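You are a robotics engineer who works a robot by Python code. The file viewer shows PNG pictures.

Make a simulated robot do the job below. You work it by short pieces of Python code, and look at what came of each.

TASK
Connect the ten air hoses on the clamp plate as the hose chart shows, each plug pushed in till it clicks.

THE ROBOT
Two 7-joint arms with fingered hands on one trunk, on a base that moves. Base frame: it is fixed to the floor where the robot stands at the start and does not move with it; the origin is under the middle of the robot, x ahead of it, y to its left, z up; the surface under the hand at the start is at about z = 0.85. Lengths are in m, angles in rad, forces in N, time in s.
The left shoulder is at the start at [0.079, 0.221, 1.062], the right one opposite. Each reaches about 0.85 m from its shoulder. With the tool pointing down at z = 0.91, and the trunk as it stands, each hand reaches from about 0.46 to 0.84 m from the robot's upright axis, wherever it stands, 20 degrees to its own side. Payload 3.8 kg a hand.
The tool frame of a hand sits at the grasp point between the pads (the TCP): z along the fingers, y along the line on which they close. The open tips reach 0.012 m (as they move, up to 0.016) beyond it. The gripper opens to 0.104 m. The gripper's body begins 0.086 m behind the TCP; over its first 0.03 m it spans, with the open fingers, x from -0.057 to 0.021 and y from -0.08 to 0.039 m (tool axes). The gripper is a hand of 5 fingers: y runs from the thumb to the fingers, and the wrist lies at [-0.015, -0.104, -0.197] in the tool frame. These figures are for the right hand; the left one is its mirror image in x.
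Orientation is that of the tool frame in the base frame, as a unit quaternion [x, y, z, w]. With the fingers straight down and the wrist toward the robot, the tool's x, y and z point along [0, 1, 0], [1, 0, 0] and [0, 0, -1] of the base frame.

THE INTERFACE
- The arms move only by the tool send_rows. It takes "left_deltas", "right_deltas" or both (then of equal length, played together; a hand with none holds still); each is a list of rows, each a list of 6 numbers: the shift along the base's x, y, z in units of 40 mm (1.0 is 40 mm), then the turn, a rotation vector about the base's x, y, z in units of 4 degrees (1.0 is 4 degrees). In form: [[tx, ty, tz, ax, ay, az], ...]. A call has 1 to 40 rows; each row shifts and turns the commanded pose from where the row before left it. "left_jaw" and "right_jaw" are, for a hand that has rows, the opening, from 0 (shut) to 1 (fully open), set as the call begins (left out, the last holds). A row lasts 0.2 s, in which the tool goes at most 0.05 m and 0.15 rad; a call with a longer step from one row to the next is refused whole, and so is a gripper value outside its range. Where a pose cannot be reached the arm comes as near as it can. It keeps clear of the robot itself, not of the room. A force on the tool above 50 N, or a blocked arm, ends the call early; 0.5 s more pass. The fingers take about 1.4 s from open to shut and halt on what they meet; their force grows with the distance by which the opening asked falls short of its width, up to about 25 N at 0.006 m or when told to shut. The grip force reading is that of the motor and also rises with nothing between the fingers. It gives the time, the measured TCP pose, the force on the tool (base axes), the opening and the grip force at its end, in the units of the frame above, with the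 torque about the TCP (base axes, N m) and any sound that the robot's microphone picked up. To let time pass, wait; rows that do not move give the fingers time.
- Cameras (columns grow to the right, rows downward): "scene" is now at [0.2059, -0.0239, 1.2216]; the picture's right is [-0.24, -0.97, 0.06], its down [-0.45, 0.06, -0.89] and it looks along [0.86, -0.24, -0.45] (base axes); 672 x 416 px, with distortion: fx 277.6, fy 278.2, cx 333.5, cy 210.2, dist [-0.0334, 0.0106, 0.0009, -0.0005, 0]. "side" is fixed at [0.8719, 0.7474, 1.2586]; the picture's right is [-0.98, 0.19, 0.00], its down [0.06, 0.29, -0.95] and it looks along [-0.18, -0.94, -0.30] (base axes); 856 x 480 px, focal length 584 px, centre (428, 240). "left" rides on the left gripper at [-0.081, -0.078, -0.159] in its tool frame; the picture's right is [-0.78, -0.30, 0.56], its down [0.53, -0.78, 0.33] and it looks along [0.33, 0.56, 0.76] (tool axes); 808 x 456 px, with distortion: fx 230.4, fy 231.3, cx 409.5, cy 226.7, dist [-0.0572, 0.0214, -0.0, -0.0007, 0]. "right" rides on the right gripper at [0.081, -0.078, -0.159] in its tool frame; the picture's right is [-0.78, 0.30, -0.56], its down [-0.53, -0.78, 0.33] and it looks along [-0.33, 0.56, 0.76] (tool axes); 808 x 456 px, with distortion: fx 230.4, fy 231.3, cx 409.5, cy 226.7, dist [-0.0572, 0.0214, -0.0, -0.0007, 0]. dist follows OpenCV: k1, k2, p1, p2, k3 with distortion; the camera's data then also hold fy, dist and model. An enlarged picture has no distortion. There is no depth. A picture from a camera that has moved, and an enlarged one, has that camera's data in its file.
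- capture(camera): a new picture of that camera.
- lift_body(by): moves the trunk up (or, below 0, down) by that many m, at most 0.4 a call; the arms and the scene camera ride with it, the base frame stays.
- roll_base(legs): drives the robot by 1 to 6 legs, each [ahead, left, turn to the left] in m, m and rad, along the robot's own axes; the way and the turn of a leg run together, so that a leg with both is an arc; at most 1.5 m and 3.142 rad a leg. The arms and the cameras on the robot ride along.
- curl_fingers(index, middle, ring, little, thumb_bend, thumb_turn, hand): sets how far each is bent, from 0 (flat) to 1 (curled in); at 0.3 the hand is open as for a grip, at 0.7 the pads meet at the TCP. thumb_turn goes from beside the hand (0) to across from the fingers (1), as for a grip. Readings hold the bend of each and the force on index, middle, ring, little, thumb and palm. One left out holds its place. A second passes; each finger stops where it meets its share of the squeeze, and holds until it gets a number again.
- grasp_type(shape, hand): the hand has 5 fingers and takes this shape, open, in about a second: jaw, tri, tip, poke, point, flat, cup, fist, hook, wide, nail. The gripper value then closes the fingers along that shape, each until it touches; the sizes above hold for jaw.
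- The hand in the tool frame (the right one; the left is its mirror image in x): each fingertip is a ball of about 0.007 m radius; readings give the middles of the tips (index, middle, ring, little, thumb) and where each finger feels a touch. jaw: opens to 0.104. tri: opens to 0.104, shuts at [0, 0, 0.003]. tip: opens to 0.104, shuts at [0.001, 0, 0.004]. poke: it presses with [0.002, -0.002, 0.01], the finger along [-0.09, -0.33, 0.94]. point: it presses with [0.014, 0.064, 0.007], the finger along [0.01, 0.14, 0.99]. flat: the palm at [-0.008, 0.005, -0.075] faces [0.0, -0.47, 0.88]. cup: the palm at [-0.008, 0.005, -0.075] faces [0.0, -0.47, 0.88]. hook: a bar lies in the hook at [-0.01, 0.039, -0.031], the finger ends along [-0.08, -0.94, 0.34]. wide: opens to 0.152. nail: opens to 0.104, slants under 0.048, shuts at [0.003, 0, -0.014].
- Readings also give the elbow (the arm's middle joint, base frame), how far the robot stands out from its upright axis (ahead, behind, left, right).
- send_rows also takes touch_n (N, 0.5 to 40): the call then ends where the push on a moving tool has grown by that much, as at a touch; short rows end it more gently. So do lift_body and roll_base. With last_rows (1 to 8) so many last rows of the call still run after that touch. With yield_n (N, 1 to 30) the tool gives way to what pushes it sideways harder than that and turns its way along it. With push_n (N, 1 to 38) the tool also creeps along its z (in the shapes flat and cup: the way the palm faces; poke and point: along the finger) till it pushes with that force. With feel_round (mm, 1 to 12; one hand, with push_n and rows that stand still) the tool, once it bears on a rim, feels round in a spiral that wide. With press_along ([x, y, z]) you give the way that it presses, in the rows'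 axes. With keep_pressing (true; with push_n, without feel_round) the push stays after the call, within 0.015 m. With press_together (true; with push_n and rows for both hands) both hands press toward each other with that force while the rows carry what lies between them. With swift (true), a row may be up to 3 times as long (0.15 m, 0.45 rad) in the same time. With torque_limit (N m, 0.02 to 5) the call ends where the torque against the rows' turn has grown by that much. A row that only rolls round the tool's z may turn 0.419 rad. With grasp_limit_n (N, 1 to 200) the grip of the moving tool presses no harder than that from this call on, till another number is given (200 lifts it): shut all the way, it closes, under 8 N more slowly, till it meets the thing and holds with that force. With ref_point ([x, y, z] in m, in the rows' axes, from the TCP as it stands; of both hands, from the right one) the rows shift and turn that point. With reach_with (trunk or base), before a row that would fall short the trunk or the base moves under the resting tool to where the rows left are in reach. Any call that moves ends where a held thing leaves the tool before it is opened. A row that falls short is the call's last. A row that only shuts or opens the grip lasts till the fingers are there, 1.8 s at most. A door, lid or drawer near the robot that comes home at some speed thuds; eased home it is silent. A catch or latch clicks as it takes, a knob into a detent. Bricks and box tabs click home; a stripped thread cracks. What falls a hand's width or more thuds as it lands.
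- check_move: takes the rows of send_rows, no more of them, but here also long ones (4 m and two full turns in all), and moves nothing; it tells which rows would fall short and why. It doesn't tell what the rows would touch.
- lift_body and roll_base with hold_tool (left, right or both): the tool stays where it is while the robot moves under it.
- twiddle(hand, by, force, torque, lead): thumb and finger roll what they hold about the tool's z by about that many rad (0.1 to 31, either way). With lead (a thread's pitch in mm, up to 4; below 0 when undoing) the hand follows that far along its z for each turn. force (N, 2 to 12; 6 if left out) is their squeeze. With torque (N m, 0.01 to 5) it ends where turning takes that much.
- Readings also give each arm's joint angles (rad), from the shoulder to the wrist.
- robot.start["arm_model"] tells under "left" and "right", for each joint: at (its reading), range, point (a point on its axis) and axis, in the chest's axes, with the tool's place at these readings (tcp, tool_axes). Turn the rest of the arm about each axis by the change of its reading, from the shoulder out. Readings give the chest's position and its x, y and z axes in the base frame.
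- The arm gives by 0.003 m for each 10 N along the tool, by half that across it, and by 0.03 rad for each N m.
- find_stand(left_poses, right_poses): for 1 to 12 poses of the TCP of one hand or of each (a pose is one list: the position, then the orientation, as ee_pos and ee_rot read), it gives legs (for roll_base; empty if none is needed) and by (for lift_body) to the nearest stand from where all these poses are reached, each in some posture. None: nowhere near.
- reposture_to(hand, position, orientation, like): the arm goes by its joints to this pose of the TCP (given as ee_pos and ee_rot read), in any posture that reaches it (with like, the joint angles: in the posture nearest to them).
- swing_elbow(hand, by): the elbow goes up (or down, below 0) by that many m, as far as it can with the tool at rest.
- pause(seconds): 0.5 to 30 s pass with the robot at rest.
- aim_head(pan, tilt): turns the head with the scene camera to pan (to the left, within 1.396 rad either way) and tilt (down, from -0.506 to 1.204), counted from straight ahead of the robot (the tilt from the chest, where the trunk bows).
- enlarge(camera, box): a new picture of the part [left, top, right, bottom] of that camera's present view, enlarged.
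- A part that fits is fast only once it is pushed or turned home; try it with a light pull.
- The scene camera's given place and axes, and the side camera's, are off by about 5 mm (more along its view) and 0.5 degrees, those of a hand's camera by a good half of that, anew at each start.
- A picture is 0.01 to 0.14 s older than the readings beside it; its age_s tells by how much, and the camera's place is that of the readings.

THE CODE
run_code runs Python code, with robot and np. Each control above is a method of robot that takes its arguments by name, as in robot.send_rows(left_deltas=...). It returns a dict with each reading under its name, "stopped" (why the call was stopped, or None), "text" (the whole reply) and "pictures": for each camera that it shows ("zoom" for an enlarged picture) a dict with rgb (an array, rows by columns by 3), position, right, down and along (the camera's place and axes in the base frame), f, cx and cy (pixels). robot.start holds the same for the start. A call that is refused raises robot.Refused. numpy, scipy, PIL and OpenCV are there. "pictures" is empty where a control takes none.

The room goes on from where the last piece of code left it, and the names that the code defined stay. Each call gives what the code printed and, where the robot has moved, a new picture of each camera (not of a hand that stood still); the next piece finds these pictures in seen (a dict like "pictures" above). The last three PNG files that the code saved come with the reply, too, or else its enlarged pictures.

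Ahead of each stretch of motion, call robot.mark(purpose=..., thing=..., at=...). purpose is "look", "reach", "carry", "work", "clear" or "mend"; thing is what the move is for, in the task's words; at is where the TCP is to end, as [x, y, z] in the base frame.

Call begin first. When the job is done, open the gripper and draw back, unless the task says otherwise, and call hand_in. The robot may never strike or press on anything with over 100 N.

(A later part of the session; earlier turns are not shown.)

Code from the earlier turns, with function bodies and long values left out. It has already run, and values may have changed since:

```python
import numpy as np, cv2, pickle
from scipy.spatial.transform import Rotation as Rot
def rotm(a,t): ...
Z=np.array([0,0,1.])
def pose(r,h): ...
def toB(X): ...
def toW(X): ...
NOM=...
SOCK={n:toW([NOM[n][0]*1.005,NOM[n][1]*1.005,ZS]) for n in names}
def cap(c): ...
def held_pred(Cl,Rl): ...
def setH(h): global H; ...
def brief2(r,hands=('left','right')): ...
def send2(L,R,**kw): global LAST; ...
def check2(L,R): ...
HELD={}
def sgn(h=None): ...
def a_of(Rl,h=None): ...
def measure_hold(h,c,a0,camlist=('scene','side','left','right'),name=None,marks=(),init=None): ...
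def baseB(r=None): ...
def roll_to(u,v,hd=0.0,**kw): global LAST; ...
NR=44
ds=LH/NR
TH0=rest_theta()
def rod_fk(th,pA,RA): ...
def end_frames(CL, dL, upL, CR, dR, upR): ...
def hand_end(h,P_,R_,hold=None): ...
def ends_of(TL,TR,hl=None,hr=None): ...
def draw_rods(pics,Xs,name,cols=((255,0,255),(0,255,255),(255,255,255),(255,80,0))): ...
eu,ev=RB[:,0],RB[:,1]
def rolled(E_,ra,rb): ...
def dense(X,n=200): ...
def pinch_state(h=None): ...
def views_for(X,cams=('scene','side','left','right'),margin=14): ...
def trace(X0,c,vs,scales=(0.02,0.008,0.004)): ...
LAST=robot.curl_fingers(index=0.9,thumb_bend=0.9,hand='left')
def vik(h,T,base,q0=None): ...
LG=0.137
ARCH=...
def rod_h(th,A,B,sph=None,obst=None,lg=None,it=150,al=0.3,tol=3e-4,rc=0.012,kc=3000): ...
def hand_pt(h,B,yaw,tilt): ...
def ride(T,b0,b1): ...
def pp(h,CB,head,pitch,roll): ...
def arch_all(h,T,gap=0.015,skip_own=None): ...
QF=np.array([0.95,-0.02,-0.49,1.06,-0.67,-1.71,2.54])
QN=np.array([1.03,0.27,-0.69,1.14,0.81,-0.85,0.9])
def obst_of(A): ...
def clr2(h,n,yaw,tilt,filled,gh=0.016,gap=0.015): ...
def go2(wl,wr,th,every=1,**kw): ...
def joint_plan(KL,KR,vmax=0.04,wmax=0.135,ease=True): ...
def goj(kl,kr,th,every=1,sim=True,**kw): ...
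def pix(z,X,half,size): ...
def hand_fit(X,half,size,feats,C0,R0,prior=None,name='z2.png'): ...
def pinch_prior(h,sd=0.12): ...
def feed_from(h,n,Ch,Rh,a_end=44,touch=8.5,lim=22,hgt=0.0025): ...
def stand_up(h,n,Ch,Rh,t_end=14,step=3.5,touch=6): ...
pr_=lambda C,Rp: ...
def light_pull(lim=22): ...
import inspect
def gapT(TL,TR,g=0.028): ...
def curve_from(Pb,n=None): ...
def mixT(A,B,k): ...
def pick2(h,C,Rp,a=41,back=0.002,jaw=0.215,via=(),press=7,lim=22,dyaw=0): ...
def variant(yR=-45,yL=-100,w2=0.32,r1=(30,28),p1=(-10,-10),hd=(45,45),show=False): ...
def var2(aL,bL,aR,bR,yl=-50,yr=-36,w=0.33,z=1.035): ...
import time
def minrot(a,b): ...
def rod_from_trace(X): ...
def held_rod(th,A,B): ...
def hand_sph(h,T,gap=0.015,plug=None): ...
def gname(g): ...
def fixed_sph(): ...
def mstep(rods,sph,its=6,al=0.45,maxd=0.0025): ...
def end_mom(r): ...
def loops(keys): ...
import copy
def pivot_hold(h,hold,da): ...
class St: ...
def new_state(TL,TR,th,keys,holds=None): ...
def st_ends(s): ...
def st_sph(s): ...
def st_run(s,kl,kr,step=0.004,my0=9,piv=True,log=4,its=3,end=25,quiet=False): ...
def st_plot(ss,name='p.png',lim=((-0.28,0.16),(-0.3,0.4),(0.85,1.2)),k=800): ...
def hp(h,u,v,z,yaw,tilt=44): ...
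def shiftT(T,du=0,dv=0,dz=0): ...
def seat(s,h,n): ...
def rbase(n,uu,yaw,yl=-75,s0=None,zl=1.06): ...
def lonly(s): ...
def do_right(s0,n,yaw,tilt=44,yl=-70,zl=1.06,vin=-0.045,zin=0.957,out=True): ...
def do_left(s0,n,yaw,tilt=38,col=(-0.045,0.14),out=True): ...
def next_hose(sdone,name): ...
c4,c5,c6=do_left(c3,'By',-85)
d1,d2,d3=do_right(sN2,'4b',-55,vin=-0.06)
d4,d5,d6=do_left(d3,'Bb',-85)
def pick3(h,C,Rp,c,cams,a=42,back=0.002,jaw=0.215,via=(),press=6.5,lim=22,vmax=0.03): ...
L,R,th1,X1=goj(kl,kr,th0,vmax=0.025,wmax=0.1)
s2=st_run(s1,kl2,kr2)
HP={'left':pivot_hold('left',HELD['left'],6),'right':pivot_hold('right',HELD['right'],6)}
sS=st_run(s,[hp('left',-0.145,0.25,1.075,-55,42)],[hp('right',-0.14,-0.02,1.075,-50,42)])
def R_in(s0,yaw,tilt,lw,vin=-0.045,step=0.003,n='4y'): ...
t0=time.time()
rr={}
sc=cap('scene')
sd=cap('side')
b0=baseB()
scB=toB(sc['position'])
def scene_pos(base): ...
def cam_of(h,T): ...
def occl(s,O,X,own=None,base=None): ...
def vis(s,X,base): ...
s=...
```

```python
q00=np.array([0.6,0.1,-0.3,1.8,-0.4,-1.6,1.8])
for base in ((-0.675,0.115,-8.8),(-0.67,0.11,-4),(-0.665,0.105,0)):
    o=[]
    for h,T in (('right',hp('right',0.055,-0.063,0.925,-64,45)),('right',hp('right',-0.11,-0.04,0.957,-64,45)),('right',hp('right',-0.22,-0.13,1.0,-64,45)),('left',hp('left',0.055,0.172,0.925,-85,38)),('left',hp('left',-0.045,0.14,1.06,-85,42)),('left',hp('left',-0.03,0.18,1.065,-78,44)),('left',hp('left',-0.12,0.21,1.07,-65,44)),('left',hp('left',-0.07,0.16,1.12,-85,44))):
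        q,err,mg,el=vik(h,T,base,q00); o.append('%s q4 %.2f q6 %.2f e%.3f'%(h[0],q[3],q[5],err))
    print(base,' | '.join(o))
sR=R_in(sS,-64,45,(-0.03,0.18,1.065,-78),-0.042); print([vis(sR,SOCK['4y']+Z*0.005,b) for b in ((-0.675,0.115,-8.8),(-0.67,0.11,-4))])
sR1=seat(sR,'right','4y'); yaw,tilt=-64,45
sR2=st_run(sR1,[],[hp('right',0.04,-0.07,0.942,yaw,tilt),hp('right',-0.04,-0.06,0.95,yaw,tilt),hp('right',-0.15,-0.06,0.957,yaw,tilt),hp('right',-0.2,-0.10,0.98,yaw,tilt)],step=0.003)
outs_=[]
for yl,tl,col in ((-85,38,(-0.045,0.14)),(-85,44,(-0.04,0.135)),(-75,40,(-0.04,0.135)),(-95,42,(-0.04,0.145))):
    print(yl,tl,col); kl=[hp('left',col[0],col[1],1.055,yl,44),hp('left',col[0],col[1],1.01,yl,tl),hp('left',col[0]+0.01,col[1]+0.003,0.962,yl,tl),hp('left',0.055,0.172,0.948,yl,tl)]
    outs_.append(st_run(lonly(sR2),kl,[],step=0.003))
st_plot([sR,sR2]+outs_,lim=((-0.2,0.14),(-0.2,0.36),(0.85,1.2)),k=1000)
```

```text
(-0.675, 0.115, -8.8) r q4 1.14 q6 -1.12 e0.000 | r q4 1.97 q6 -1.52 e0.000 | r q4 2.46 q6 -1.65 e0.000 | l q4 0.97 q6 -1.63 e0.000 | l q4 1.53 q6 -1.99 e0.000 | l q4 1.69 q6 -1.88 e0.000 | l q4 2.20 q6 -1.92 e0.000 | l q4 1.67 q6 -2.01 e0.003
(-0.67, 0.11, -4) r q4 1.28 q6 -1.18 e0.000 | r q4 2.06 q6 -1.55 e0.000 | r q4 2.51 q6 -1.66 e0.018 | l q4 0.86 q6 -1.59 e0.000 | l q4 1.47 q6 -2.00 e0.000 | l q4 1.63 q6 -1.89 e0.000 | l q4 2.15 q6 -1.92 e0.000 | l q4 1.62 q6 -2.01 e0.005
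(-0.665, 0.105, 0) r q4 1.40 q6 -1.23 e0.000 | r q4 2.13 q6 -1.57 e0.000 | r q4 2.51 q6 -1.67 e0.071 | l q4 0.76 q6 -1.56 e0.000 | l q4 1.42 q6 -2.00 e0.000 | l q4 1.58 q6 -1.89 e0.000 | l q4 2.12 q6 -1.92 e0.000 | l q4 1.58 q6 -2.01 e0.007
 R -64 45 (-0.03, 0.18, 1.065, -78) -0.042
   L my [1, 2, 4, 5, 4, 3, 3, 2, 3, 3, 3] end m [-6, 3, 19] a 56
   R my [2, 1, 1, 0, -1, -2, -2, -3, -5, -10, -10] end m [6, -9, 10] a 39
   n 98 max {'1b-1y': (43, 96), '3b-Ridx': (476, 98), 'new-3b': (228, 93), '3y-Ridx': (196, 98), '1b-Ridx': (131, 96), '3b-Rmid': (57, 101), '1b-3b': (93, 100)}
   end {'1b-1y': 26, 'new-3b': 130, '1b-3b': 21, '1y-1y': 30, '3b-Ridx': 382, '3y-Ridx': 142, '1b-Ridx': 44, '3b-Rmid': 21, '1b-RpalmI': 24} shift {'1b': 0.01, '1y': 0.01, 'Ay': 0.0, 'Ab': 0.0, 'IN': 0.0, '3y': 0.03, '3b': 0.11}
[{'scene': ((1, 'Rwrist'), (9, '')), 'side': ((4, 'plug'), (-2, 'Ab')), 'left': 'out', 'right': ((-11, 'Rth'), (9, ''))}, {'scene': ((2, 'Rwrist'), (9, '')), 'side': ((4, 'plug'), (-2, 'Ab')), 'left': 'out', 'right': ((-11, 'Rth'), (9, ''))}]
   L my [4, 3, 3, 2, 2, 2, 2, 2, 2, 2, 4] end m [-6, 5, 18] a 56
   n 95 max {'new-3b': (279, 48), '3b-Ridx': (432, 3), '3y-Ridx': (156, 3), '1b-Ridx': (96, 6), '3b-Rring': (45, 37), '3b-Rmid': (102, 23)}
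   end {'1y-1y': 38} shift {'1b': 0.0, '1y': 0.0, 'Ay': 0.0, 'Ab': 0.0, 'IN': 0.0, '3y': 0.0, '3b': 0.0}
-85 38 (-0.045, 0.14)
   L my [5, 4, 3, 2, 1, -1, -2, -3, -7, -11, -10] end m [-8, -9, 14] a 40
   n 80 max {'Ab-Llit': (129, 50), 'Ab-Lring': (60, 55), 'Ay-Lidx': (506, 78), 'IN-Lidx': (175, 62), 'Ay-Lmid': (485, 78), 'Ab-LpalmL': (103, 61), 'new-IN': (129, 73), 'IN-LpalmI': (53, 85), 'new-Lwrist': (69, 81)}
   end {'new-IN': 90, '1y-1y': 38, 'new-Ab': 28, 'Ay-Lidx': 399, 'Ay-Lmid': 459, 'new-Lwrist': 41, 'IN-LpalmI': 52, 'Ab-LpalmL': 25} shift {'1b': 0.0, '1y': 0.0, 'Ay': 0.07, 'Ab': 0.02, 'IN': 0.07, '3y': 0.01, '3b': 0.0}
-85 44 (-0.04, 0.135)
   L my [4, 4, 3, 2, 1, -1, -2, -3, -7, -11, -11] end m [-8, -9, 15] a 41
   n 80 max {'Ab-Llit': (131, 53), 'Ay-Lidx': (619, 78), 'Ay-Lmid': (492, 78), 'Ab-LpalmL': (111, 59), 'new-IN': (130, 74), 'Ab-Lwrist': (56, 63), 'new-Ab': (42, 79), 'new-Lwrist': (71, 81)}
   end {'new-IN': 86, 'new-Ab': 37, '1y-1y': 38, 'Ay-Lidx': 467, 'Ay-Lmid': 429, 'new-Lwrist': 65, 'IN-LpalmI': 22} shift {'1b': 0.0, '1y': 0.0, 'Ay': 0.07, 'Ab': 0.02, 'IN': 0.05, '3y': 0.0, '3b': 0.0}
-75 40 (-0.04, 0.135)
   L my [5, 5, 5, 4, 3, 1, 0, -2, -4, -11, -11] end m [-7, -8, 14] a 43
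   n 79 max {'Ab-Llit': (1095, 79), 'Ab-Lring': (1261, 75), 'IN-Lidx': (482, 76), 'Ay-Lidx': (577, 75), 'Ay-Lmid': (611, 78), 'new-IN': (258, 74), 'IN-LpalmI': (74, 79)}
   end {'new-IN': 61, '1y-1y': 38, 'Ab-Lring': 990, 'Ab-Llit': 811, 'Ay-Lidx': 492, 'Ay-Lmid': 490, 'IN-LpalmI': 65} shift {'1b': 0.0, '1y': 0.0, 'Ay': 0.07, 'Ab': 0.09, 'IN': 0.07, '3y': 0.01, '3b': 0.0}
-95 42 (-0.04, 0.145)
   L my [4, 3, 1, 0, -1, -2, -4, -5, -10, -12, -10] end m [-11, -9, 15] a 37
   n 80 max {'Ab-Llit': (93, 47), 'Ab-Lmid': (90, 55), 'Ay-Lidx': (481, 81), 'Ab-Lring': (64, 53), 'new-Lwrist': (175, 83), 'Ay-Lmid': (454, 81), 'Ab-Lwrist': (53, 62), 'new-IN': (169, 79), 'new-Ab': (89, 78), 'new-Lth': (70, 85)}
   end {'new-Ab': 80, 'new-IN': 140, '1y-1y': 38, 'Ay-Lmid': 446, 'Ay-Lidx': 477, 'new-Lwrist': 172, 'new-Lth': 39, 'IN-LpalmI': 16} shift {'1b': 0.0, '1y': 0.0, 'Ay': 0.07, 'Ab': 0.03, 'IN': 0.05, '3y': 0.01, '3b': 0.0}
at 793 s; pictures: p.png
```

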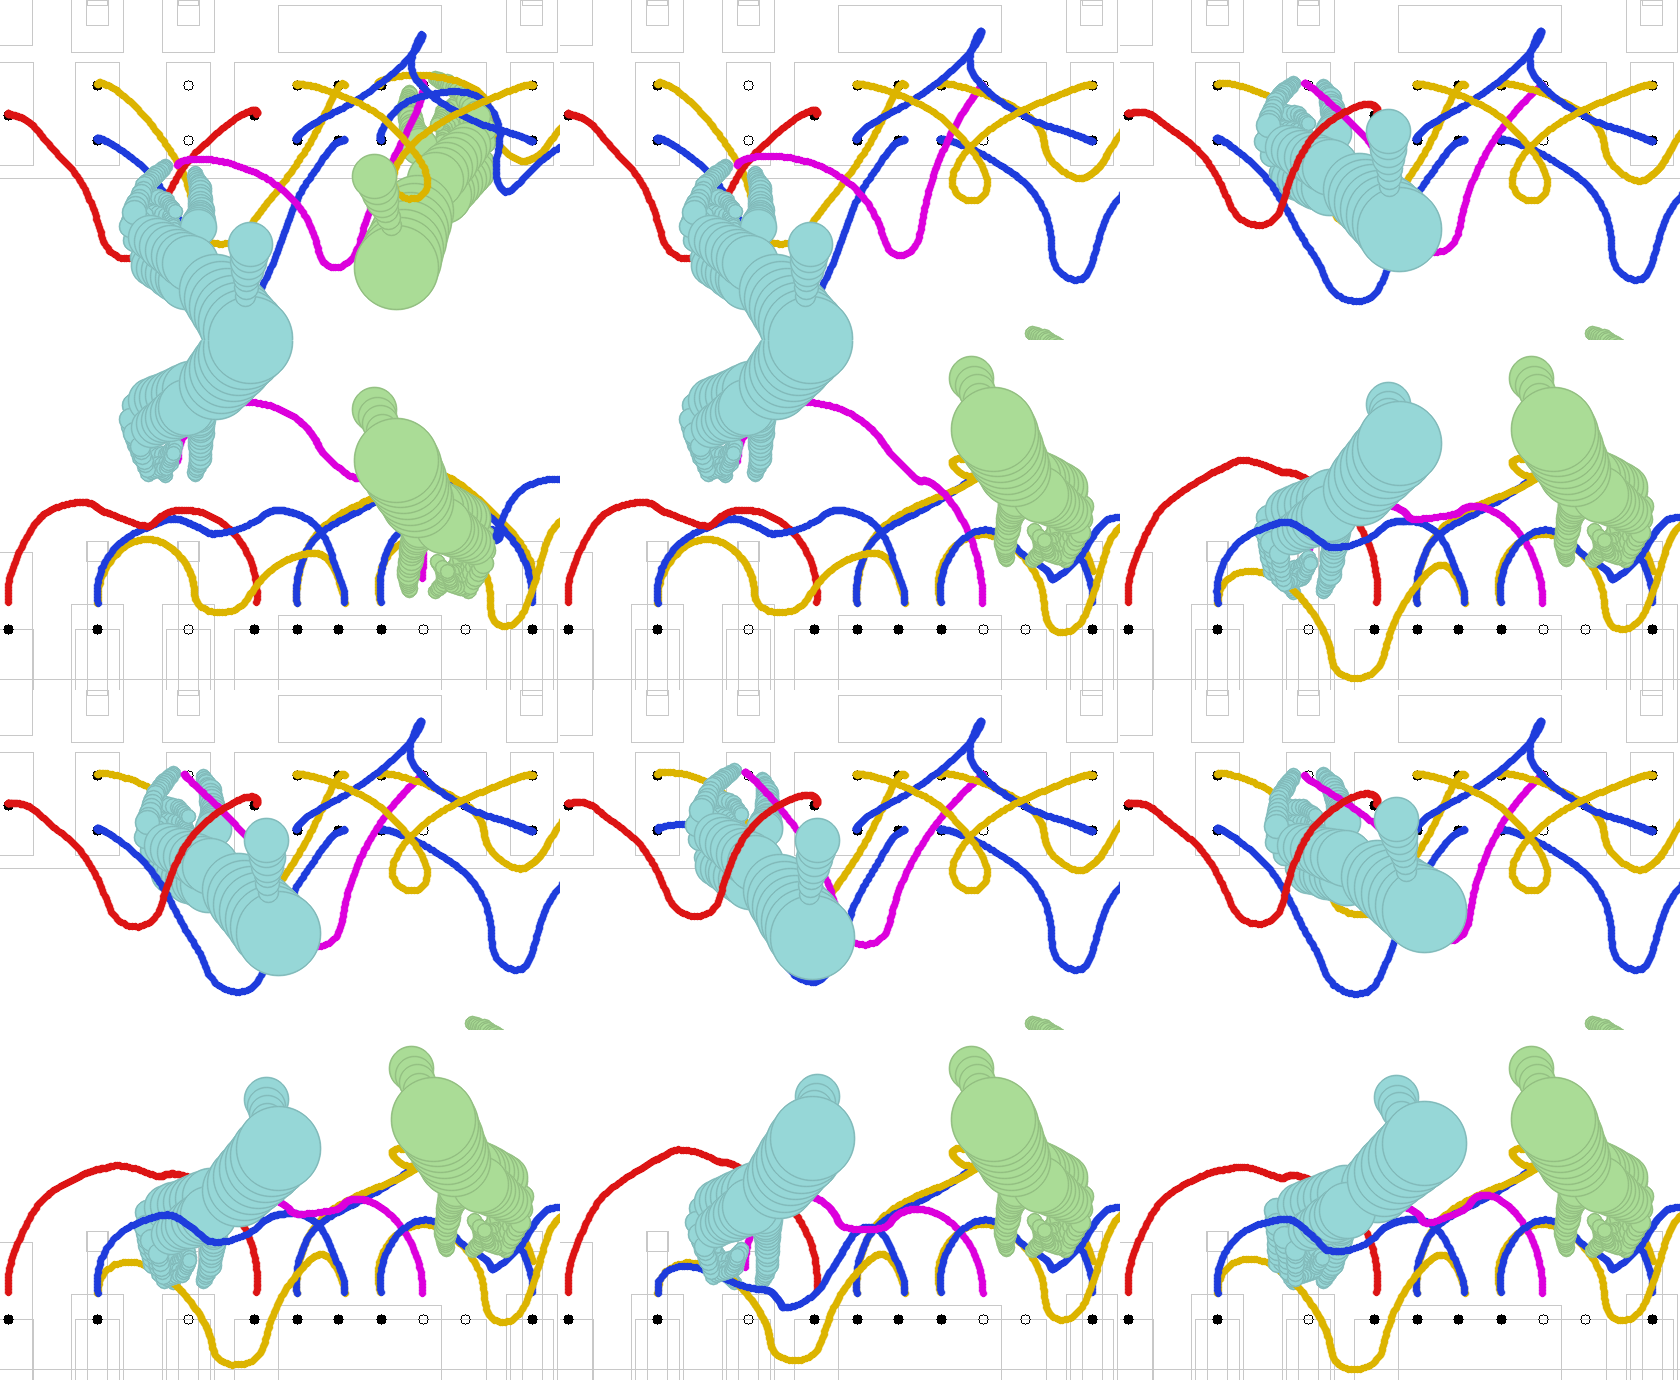

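```python
kl2=[pp('left',[-0.12,-0.012,1.04],50,-12,35),pp('left',[-0.135,-0.015,1.055],55,22,62),hand_pt('left',[-0.135,-0.035,1.085],-55,44)]
kr2=[pp('right',[-0.10,-0.362,1.04],-50,-12,33),pp('right',[-0.125,-0.358,1.055],-52,24,58),hand_pt('right',[-0.135,-0.32,1.085],-50,42)]
L,R,th2,X2=goj(kl2,kr2,th1,every=2)
b0=baseB(); b1=(-0.675,0.115,b0[2])
for h,T in (('left',kl2[-1]),('right',kr2[-1])): print(h,[arch_all(h,ride(T,b0,b0+(np.array(b1)-b0)*k)) for k in np.linspace(0,1,8)])
if check2(L,R):
    robot.mark(purpose='carry',thing='yellow air hose for valve 4 to clamp B',at=[float(x) for x in hp('right',0.055,-0.063,0.949,-64,45)[0]])
    send2(L,R,left_jaw=0.0,right_jaw=0.0,grasp_limit_n=22); pinch_state('left'); pinch_state('right')
    if not LAST['stopped']:
        roll_to(*b1); brief2(LAST)
        setH('left'); ChL,RhL=measure_hold('left','y',55,camlist=('scene','side','left'),init=held_pred(*pivot_hold('left',HELD['left'],6)))
        setH('right'); ChR,RhR=measure_hold('right','y',48,camlist=('scene','side','right'),init=held_pred(*pivot_hold('right',HELD['right'],5)))
```

```text
myL [1, 5, 7, 9, 9, 8, 7, 5, 4, 2, 2, 2] myR [2, 5, 7, 8, 9, 9, 8, 7, 5, 4, 3, 4] end [-6.0, 2.0, 13.0, 6.0, 4.0, 12.0] U [-0.28 -0.18  1.17] contact 0
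   left q6 -1.69..-0.67 q4 2.49 q2 -0.40 [ 0.57 -0.4   0.13  2.36 -0.58 -1.69  0.8 ] {} (0.1155, 'plug3b', 'idxT')
   right q6 -1.68..-0.77 q4 2.21 q2 -0.40 [ 0.61 -0.4  -0.27  2.05 -0.48 -1.68  1.02] {} (0.1138, 'plugDb', 'idx2')
   gap 0.109 23 rows
left [{}, {}, {}, {}, {}, {}, {}, {}]
right [{}, {}, {}, {}, {}, {}, {}, {}]
23 rows: ['every row is in reach']
t 797.6 stop: None []
   L [-0.1371 -0.0342  1.087 ] F [-0.4  0.1  0.8] gap 0.0097 ff [10.1, 0.0, 0.1, 0.1, 10.0, 0.0] q [ 0.54  0.06 -0.02  2.36 -0.27 -1.86  1.19] elb [-0.46  0.    0.92]
   R [-0.1363 -0.3193  1.0871] F [ 0.4 -0.3  0.5] gap 0.0047 ff [10.5, 0.1, 0.1, 0.1, 10.5, 0.1] q [ 0.81  0.07 -0.51  2.05 -0.06 -1.8   1.47] elb [-0.47 -0.47  0.97]
   left pinch: tips dx -0.0011 dy 0.0236 dz 0.0003 force 10.1 10.0
   right pinch: tips dx 0.0007 dy 0.0238 dz 0.0016 force 10.5 10.5
base [-0.6737  0.1177 -8.794 ] None 800.6 []
t 800.6 stop: None []
   L [-0.1312  0.2878  1.0865] F [-0.4  0.1  0.3] gap 0.0097 ff [10.0, 0.0, 0.0, 0.0, 9.9, 0.0] q [ 0.54  0.06 -0.01  2.36 -0.26 -1.86  1.19] elb [-0.45  0.32  0.92]
   R [-0.1289  0.0024  1.09  ] F [-0.1 -0.7 -0.5] gap 0.0047 ff [10.4, 0.0, 0.1, 0.0, 10.4, 0.0] q [ 0.81  0.07 -0.51  2.05 -0.06 -1.8   1.47] elb [-0.46 -0.15  0.97]
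held: Cl [-0.0023  0.0011  0.0061] a -68.8 side 3.8 axisB [-0.307   0.2966 -0.9043] tipB [-0.1343  0.2936  1.0583] grip at 0.0006 [49, 29, 40] [ 0.2 -0.4 -0.3 -0.1 -0.6  0.4] 0.69
held: Cl [ 0.0004 -0.0008  0.0062] a 53.1 side 1.0 axisB [-0.1341 -0.144  -0.9804] tipB [-0.1297  0.0018  1.0582] grip at -0.0020 [34, 0, 33] [-0.3  0.2 -0.   0.   0.3 -0.3] 0.59
at 806 s; pictures: scene, right, left, side, left.png, right.png
```

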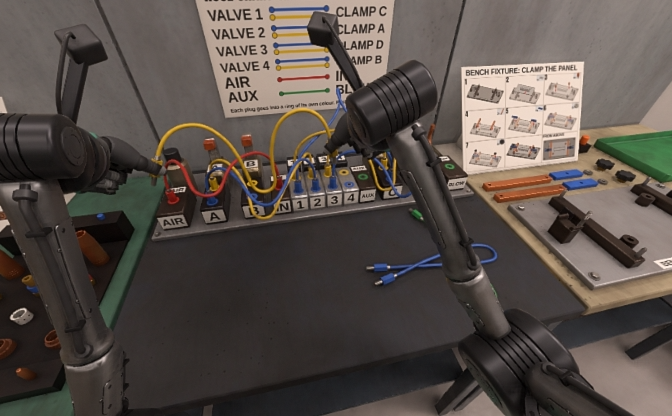

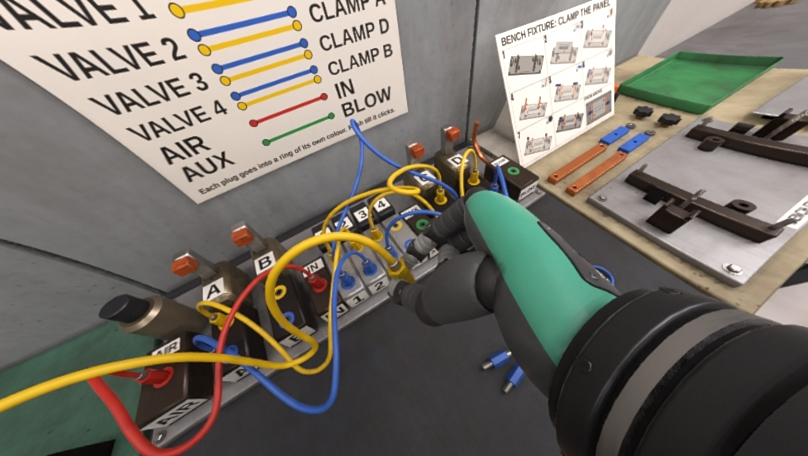

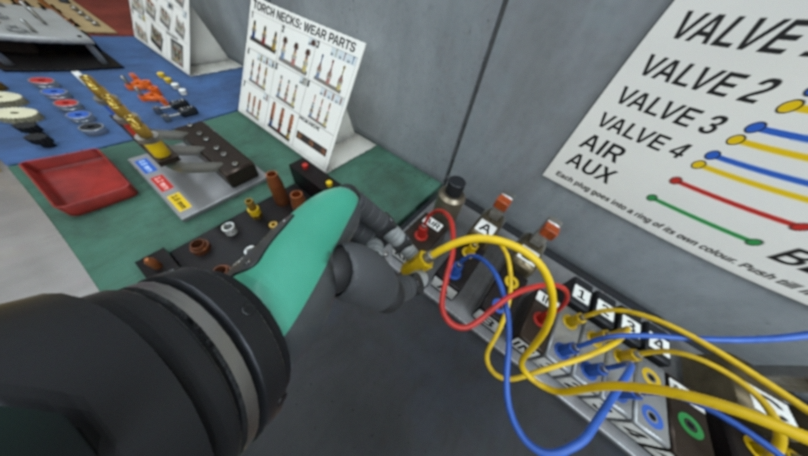

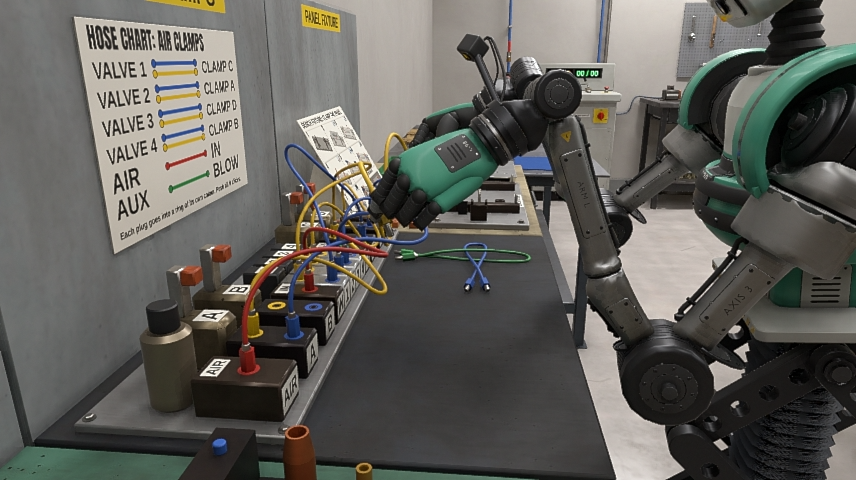

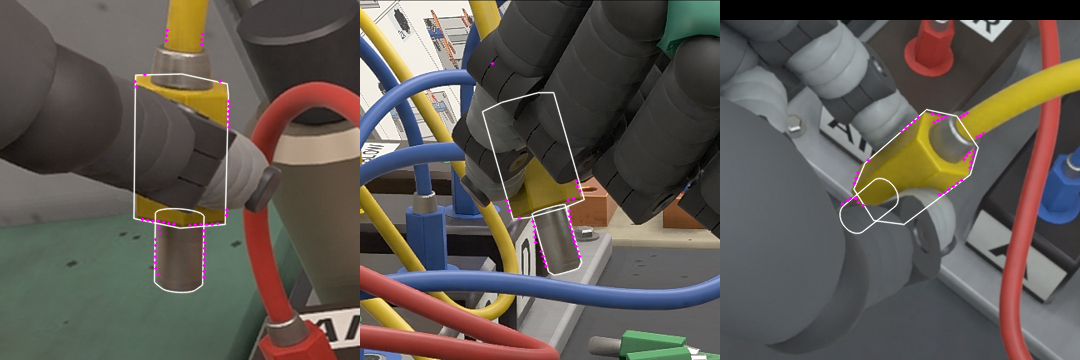

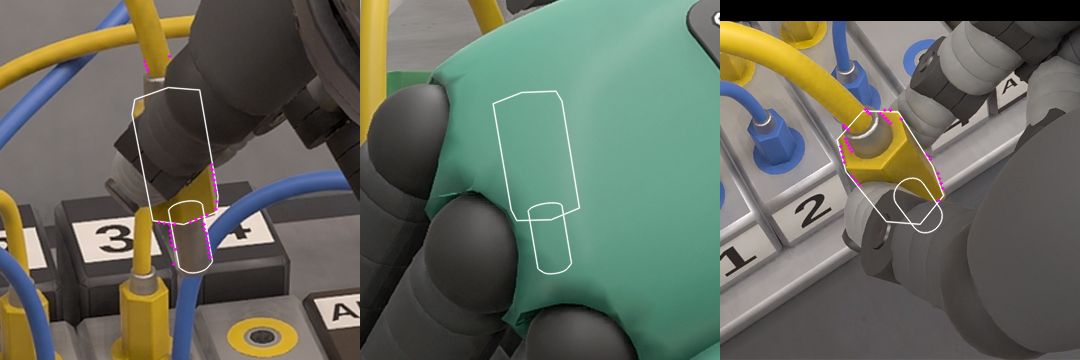

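```python
TL,TR=pose(LAST,'left'),pose(LAST,'right')
sN=new_state(TL,TR,th2,[],HELD); sN=st_run(sN,[shiftT(TL,0.001)],[shiftT(TR,0.001)],piv=False,end=120); Xm=sN.rods['new']['X']
vs=views_for(Xm,margin=45); g0=Xm.copy(); g0[:,2]-=0.05*np.sin(np.linspace(0,np.pi,45))**4; Xt=trace(g0,'y',vs); draw_rods(vs,[Xm,Xt],'z1.png'); print(toB(Xm)[::4].round(3)); print(toB(Xt)[::4].round(3))
```

```text
L my [2, 1, 0, 0, 0, 0, 0, 0, 0, 0, 0] end m [-1, 0, 14] a 69
   R my [8, 30, 4, 2, 2, 2, 2, 2, 2, 2, 2] end m [4, 2, 13] a 53
   n 1 max {'new-Rth': (7662, 0), 'new-RPLUG': (14636, 0)}
   end {} shift {}
[[-0.121  0.281  1.095]
 [-0.117  0.257  1.135]
 [-0.136  0.223  1.162]
 [-0.172  0.194  1.173]
 [-0.216  0.176  1.171]
 [-0.263  0.168  1.165]
 [-0.266  0.127  1.168]
 [-0.222  0.112  1.176]
 [-0.18   0.089  1.18 ]
 [-0.146  0.058  1.17 ]
 [-0.125  0.026  1.142]
 [-0.123  0.008  1.098]]
[[-0.121  0.281  1.095]
 [-0.115  0.252  1.131]
 [-0.138  0.218  1.152]
 [-0.177  0.194  1.167]
 [-0.221  0.17   1.18 ]
 [-0.267  0.159  1.166]
 [-0.269  0.119  1.154]
 [-0.221  0.101  1.157]
 [-0.172  0.09   1.157]
 [-0.135  0.065  1.155]
 [-0.118  0.026  1.137]
 [-0.123  0.008  1.098]]
at 810 s; pictures: z1.png
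```

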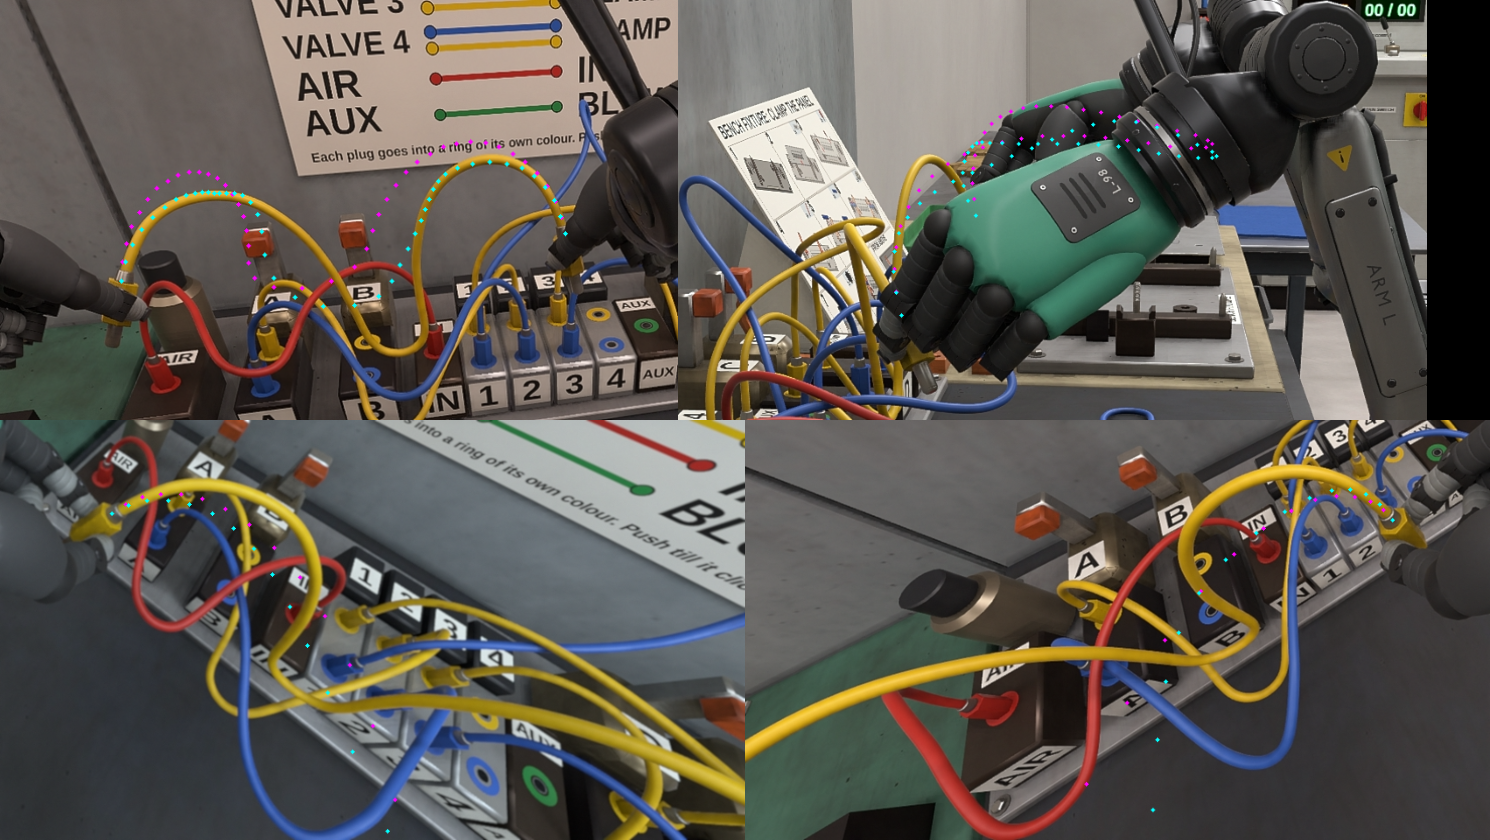

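```python
g0=curve_from([(-0.121,0.281,1.095),(-0.112,0.252,1.135),(-0.108,0.21,1.14),(-0.112,0.175,1.11),(-0.12,0.15,1.06),(-0.125,0.135,1.025),(-0.12,0.105,1.03),(-0.11,0.10,1.075),(-0.108,0.09,1.13),(-0.11,0.055,1.16),(-0.118,0.022,1.14),(-0.123,0.008,1.098)])
Xt=trace(g0,'y',vs); draw_rods(vs,[g0,Xt],'z1.png'); print(toB(Xt)[::4].round(3))
def fit_state(Xt,TL,TR,rolls,lgs=(LG,)):
    out=[]
    for lg in lgs:
      for rl in rolls:
        for rr_ in rolls:
            A,B=ends_of(TL,TR); th=sN.rods['new']['th']
            for k in (0.34,0.67,1): A2,B2=rolled((A,B),rl*k,rr_*k); th,X,info=rod_h(th,A2,B2,lg=lg,it=60)
            th,X,info=rod_h(th,A2,B2,lg=lg,it=250); out.append((round(float(np.sqrt(((X-Xt)**2).sum(1).mean())),4),lg,rl,rr_,(info['mA']@TL[1]).round(),(info['mB']@TR[1]).round(),th))
    return sorted(out,key=lambda x:x[0])
t0=time.time(); fs=fit_state(Xt,TL,TR,(-60,-30,0,30,60),lgs=(LG,0.115)); print(time.time()-t0)
for f in fs[:8]: print(f[:6])
```

```text
length 0.512
[[-0.121  0.281  1.095]
 [-0.094  0.253  1.123]
 [-0.08   0.21   1.123]
 [-0.079  0.178  1.091]
 [-0.08   0.16   1.048]
 [-0.085  0.15   1.003]
 [-0.087  0.11   1.009]
 [-0.085  0.109  1.056]
 [-0.087  0.099  1.102]
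 [-0.092  0.071  1.139]
 [-0.105  0.029  1.134]
 [-0.123  0.008  1.098]]
27.627822875976562
(0.0189, 0.115, -30, 0, array([-9., 17.,  9.]), array([13., 19., 10.]))
(0.0195, 0.137, -30, 0, array([-9., 11.,  9.]), array([10., 12., 11.]))
(0.0323, 0.115, 0, -30, array([-8., 17.,  9.]), array([ 8., 22.,  4.]))
(0.0483, 0.137, 60, 30, array([-6., 12.,  6.]), array([ 9., 16.,  7.]))
(0.0489, 0.115, 60, 0, array([-4., 18.,  4.]), array([ 7., 22.,  7.]))
(0.0522, 0.115, 0, 60, array([-7., 18.,  9.]), array([ 3., 22.,  1.]))
(0.0543, 0.137, 0, -30, array([-8., 12.,  6.]), array([ 9., 16.,  0.]))
(0.0615, 0.115, -30, 30, array([-9., 12., 16.]), array([13.,  9., 17.]))
at 810 s; pictures: z1.png
```

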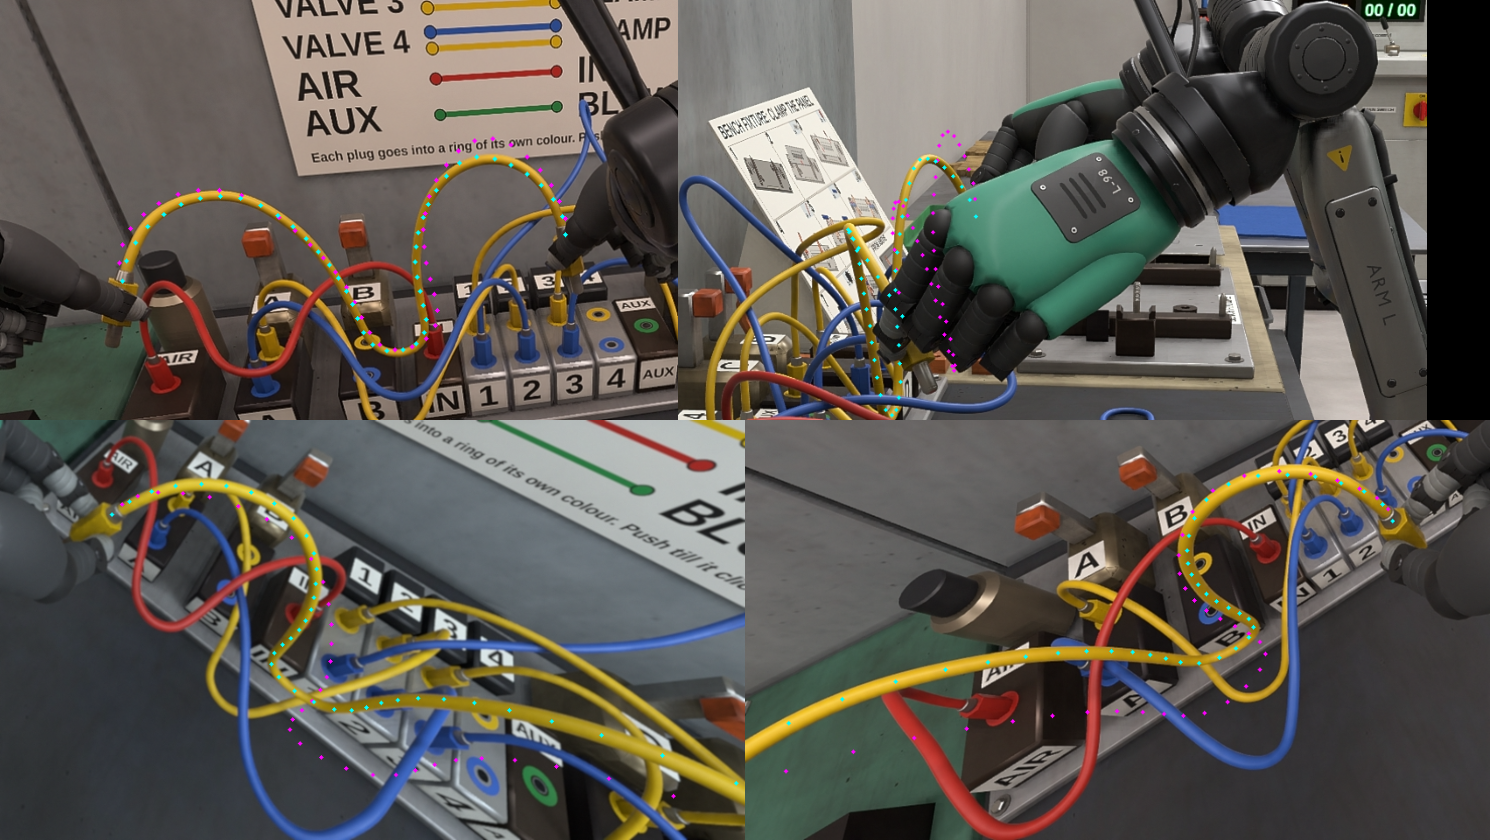

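```python
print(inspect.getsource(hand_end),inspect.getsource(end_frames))
XtM=Xt.copy()
def th_from_curve(Xt,A,B,lg):
    # pull the model rod onto the traced curve, keeping the twist nearest to rest
    r=rod_from_trace(Xt); Xf,Rs=rod_fk(r['th'],*r['A'])
    # roll the frames so that the rest bend lies in the bend of the trace
    i=22; bend=Rs[i+2][:,2]-Rs[i-3][:,2]; ax=np.cross(Rs[i][:,2],bend); ax/=np.linalg.norm(ax); a0=TH0[i]/np.linalg.norm(TH0[i]); al=Rs[i].T@ax
    ph=np.arctan2(al[1],al[0])-np.arctan2(a0[1],a0[0])
    def need(Rf,Re):
        Q=minrot(Re[:,2],Rf[:,2])@Re; M=(Rf@rotm(Z,ph)).T@Q; return np.arctan2(M[1,0],M[0,0])
    pa,pb=need(Rs[0],A[1]),need(Rs[NR-1],B[1]); prof=np.interp(np.arange(NR),[0,22,NR-1],[pa,0,pb]); F=[A[1]]+[Rs[k]@rotm(Z,ph+prof[k]) for k in range(NR)]+[B[1]]
    return np.array([Rot.from_matrix(F[k].T@F[k+1]).as_rotvec() for k in range(NR+1)]),np.degrees([pa,pb])
A,B=ends_of(TL,TR); out=[]
for lg in (0.137,0.125,0.113):
  for rl in (-35,0,35):
    for rr_ in (-35,0,35):
        A2,B2=rolled((A,B),np.radians(rl),np.radians(rr_)); th,tw=th_from_curve(XtM,A2,B2,lg); th,X,info=rod_h(th,A2,B2,lg=lg,it=500)
        out.append((round(float(np.sqrt(((X-XtM)**2).sum(1).mean())),4),lg,rl,rr_,tw.round(),(info['mA']@TL[1]).round(),(info['mB']@TR[1]).round(),toB(X[22]).round(3),th))
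out.sort(key=lambda x:x[0])
for f in out[:10]: print(f[:8])
```

```text
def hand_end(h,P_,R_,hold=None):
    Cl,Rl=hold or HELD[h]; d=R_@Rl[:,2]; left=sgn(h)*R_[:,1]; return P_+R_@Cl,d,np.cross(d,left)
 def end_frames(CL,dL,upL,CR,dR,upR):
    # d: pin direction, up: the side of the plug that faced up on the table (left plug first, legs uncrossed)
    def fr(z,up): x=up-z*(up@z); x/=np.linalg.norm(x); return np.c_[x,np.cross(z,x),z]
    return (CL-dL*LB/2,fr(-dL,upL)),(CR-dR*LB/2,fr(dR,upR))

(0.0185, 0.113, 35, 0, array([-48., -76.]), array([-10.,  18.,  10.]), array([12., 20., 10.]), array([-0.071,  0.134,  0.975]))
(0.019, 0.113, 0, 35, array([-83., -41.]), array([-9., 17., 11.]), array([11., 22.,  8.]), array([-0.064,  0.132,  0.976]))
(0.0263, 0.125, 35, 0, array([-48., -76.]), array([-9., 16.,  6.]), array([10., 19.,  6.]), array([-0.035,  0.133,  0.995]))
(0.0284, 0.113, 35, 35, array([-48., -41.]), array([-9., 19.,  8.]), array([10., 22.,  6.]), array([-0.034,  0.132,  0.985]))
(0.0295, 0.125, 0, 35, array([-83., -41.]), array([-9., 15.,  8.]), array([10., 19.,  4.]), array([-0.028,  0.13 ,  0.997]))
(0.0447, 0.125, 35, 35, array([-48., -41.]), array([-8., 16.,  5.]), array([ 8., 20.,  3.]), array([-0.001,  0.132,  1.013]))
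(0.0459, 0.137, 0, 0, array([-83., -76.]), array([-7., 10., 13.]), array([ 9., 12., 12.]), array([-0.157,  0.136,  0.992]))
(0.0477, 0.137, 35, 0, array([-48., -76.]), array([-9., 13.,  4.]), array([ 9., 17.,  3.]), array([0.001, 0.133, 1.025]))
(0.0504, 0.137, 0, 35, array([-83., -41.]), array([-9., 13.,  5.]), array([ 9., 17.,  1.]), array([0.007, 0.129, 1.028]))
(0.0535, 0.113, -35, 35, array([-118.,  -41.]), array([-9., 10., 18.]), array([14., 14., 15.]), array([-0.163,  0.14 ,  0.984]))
at 810 s; pictures: none, as the robot has not moved
```

```python
def st_ends(s):
    TL,hl=s.fix['left'] or (s.T['left'],s.hold['left']); TR,hr=s.fix['right'] or (s.T['right'],s.hold['right']); return rolled(ends_of(TL,TR,hl,hr),*np.radians(getattr(s,'roll',(0,0))))
def mk(lg,ro,keys=('Ab','Ay','IN')):
    s=new_state(TL,TR,None,list(keys),HELD); s.roll=(ro,ro); A2,B2=st_ends(s); th,tw=th_from_curve(XtM,A2,B2,lg); s.rods['new']=held_rod(th,A2,B2); s.rods['new']['w']=ds/lg**3
    for i in range(60): con,m=mstep(s.rods,st_sph(s),its=3,maxd=0.003)
    X=s.rods['new']['X']; mA,mB=end_mom(s.rods['new']); print(lg,ro,'rms %.3f'%np.sqrt(((X-XtM)**2).sum(1).mean()),toB(X[22]).round(3),(mA@TL[1]).round(),(mB@TR[1]).round(),{k:int(v) for k,v in con.items()}); return s
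MS={(lg,ro):mk(lg,ro) for lg in (0.137,0.125) for ro in (0,6,12)}
```

```text
0.137 0 rms 0.015 [-0.055  0.132  0.992] [-9. 13.  8.] [11. 16.  6.] {}
0.137 6 rms 0.037 [-0.015  0.131  1.011] [-9. 13.  5.] [10. 17.  3.] {}
0.137 12 rms 0.042 [-0.006  0.131  1.017] [-9. 13.  5.] [ 9. 17.  3.] {('IN', 'new'): 2}
0.125 0 rms 0.031 [-0.124  0.131  0.98 ] [-10.  12.  13.] [12. 14. 12.] {('Ab', 'new'): 21, ('Ab', 'IN'): 2}
0.125 6 rms 0.014 [-0.082  0.133  0.98 ] [-9. 14. 10.] [11. 17.  9.] {}
0.125 12 rms 0.022 [-0.042  0.132  0.99 ] [-9. 15.  8.] [10. 19.  6.] {}
at 810 s; pictures: none, as the robot has not moved
```

```python
res={}
for key in ((0.137,0),(0.125,6)):
  for nm,(yl,yr,vl,vr,z,u) in dict(A=(-80,-72,0.26,0.01,1.12,-0.14),B=(-70,-64,0.25,0.0,1.12,-0.14),C=(-85,-80,0.27,0.0,1.12,-0.14),D=(-80,-70,0.24,0.02,1.11,-0.15),E=(-75,-68,0.30,-0.03,1.11,-0.15)).items():
    print(key,nm); s=st_run(MS[key],[hp('left',-0.133,0.285,z-0.01,-60,44),hp('left',u,vl,z,yl,44)],[hp('right',-0.132,0.002,z-0.01,-54,43),hp('right',u,vr,z,yr,44)],my0=13,end=150); res[key,nm]=s
    print('      U',toB(s.rods['new']['X'][22]).round(3),'gap',gapT(s.T['left'],s.T['right'],0.015))
```

```text
(0.137, 0) A
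   L my [13, 13, 13, 11, 11, 11, 11, 11, 11, 11, 11] end m [-11, 11, 7] a 69
   R my [16, 15, 14, 13, 13, 13, 13, 13, 13, 13, 13] end m [10, 13, 6] a 70
   n 22 max {}
   end {} shift {'Ab': 0.0, 'Ay': 0.0, 'IN': 0.0}
      U [0.032 0.137 1.073] gap (0.038, 'wristE', 'wristE')
(0.137, 0) B
   L my [13, 13, 13, 13, 14, 14, 14, 14, 14, 14, 14, 14] end m [-8, 14, 8] a 93
   R my [16, 15, 15, 14, 14, 14, 14, 14, 14, 14, 14, 14] end m [7, 14, 7] a 97
   n 18 max {}
   end {} shift {'Ab': 0.0, 'Ay': 0.0, 'IN': 0.0}
      U [0.023 0.129 1.012] gap (0.092, 'wristE', 'wristE')
(0.137, 0) C
   L my [13, 13, 12, 11, 10, 10, 10, 10, 10, 10, 10] end m [-11, 10, 9] a 69
   R my [16, 15, 14, 12, 11, 11, 11, 11, 11, 11, 11] end m [10, 11, 8] a 68
   n 25 max {}
   end {} shift {'Ab': 0.0, 'Ay': 0.0, 'IN': 0.0}
      U [0.022 0.135 1.078] gap (0.019, 'wristE', 'wristE')
(0.137, 0) D
   L my [13, 13, 12, 12, 12, 13, 13, 13, 13, 13, 13] end m [-12, 13, 6] a 69
   R my [16, 15, 14, 14, 13, 13, 13, 13, 13, 13, 13] end m [9, 13, 5] a 76
   n 22 max {}
   end {} shift {'Ab': 0.0, 'Ay': 0.0, 'IN': 0.0}
      U [0.04  0.138 1.064] gap (0.014, 'wristE', 'wristE')
(0.137, 0) E
   L my [13, 13, 11, 9, 9, 9, 9, 9, 9, 9, 9, 9] end m [-10, 9, 11] a 69
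   R my [16, 15, 13, 12, 11, 11, 11, 11, 11, 11, 11, 11] end m [10, 11, 10] a 65
   n 17 max {}
   end {} shift {'Ab': 0.0, 'Ay': 0.0, 'IN': 0.0}
      U [-0.055  0.134  1.046] gap (0.144, 'wristE', 'wristE')
(0.125, 6) A
   L my [14, 15, 15, 15, 15, 14, 14, 14, 14, 14, 13] end m [-2, 13, 13] a 116
   R my [17, 17, 16, 15, 15, 15, 14, 14, 14, 14, 13] end m [2, 13, 11] a 119
   n 22 max {}
   end {'IN-new': 18} shift {'Ab': 0.0, 'Ay': 0.0, 'IN': 0.0}
      U [-0.017  0.138  0.96 ] gap (0.038, 'wristE', 'wristE')
(0.125, 6) B
   L my [14, 15, 16, 16, 16, 15, 15, 14, 14, 14, 14, 13] end m [-2, 13, 11] a 128
   R my [17, 17, 17, 17, 16, 16, 15, 14, 14, 14, 13, 13] end m [1, 13, 10] a 130
   n 18 max {}
   end {} shift {'Ab': 0.0, 'Ay': 0.0, 'IN': 0.0}
      U [-0.032  0.127  0.939] gap (0.092, 'wristE', 'wristE')
(0.125, 6) C
   L my [14, 15, 15, 14, 13, 13, 13, 13, 13, 13, 13] end m [-7, 13, 14] a 89
   R my [17, 17, 16, 14, 13, 13, 13, 13, 13, 13, 13] end m [6, 13, 12] a 92
   n 25 max {}
   end {'IN-new': 16} shift {'Ab': 0.0, 'Ay': 0.0, 'IN': 0.0}
      U [-0.006  0.136  1.01 ] gap (0.019, 'wristE', 'wristE')
(0.125, 6) D
   L my [14, 15, 16, 16, 15, 15, 14, 14, 14, 14, 13] end m [-2, 13, 12] a 124
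   R my [17, 17, 17, 16, 16, 15, 14, 14, 14, 13, 13] end m [2, 13, 10] a 128
   n 22 max {}
   end {} shift {'Ab': 0.0, 'Ay': 0.0, 'IN': 0.0}
      U [-0.019  0.135  0.935] gap (0.014, 'wristE', 'wristE')
(0.125, 6) E
   L my [14, 15, 14, 13, 13, 13, 13, 13, 13, 13, 13, 13] end m [-9, 13, 13] a 78
   R my [17, 17, 15, 14, 13, 13, 13, 13, 13, 13, 13, 13] end m [6, 13, 12] a 86
   n 17 max {}
   end {} shift {'Ab': 0.0, 'Ay': 0.0, 'IN': 0.0}
      U [-0.053  0.142  1.015] gap (0.144, 'wristE', 'wristE')
at 810 s; pictures: none, as the robot has not moved
```

```python
def solo(s): s=copy.deepcopy(s); s.rods={'new':s.rods['new']}; return s
def hq(h,u,v,z,yaw,tilt,pit=0):
    P_,R_=hp(h,u,v,z,yaw,tilt); g=toW([u,v,z]); Q=rotm(ev,np.radians(pit)); return g+Q@(P_-g),Q@R_     # pit>0: hose end leans away from the robot
bN=baseB()
def q_of(h,T): q,err,mg,el=vik(h,T,bN,np.array(LAST[h+'_joint angles'])); return 'q4 %.2f q6 %.2f e%.3f'%(q[3],q[5],err)
res={}
for nm,(yl,yr,sep,tl,tr,pit) in dict(A=(-35,-30,0.36,35,28,0),B=(-20,-15,0.36,35,28,0),C=(-35,-30,0.42,25,15,0),D=(-20,-15,0.42,25,15,0),E=(-45,-40,0.44,25,15,0),F=(-30,-25,0.40,44,40,0)).items():
    KL,KR=hq('left',-0.125,0.14+sep/2,1.10,yl,tl,pit),hq('right',-0.125,0.14-sep/2,1.10,yr,tr,pit); print(nm,q_of('left',KL),q_of('right',KR))
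    for key in ((0.137,0),(0.125,6)):
        s=st_run(solo(MS[key]),[KL],[KR],my0=12,end=90,quiet=True); res[key,nm]=s
        print('      ',key,'U',toB(s.rods['new']['X'][22]).round(3),'a %.0f %.0f'%(a_of(s.hold['left'][1],'left'),a_of(s.hold['right'][1],'right')),s.m['left'].round(),s.m['right'].round())
```

```text
A q4 2.23 q6 -1.56 e0.000 q4 1.91 q6 -1.53 e0.000
       (0.137, 0) U [-0.23   0.142  1.057] a 73 67 [-5.  9. 13.] [ 5. 10. 11.]
       (0.125, 6) U [-0.118  0.141  0.927] a 122 117 [-1. 12.  9.] [ 2. 12.  8.]
B q4 2.15 q6 -1.32 e0.000 q4 1.84 q6 -1.37 e0.000
       (0.137, 0) U [-0.258  0.141  1.074] a 73 68 [-4. 10. 11.] [ 4. 11. 10.]
       (0.125, 6) U [-0.151  0.14   0.923] a 126 120 [-1. 12.  7.] [ 1. 12.  6.]
C q4 2.15 q6 -1.63 e0.000 q4 1.80 q6 -1.63 e0.000
       (0.137, 0) U [-0.168  0.143  1.02 ] a 75 69 [-6. 12.  9.] [ 6. 12.  8.]
       (0.125, 6) U [-0.132  0.141  0.97 ] a 101 92 [-3. 12.  9.] [ 4. 12.  7.]
D q4 2.09 q6 -1.41 e0.000 q4 1.78 q6 -1.49 e0.000
       (0.137, 0) U [-0.207  0.142  1.03 ] a 77 70 [-5. 12.  8.] [ 5. 12.  6.]
       (0.125, 6) U [-0.161  0.141  0.962] a 106 99 [-3. 12.  7.] [ 3. 11.  5.]
E q4 2.16 q6 -1.85 e0.000 q4 1.79 q6 -1.74 e0.000
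       (0.137, 0) U [-0.145  0.143  1.038] a 72 69 [-7. 12. 10.] [ 6. 11.  9.]
       (0.125, 6) U [-0.12   0.142  0.997] a 93 87 [-4. 12. 11.] [ 4. 11.  9.]
F q4 2.24 q6 -1.34 e0.000 q4 1.97 q6 -1.32 e0.000
       (0.137, 0) U [-0.226  0.14   1.1  ] a 72 66 [-4. 11. 11.] [ 4. 12. 10.]
       (0.125, 6) U [-0.138  0.141  0.955] a 122 119 [-0. 13.  9.] [ 1. 13.  8.]
at 810 s; pictures: none, as the robot has not moved
```

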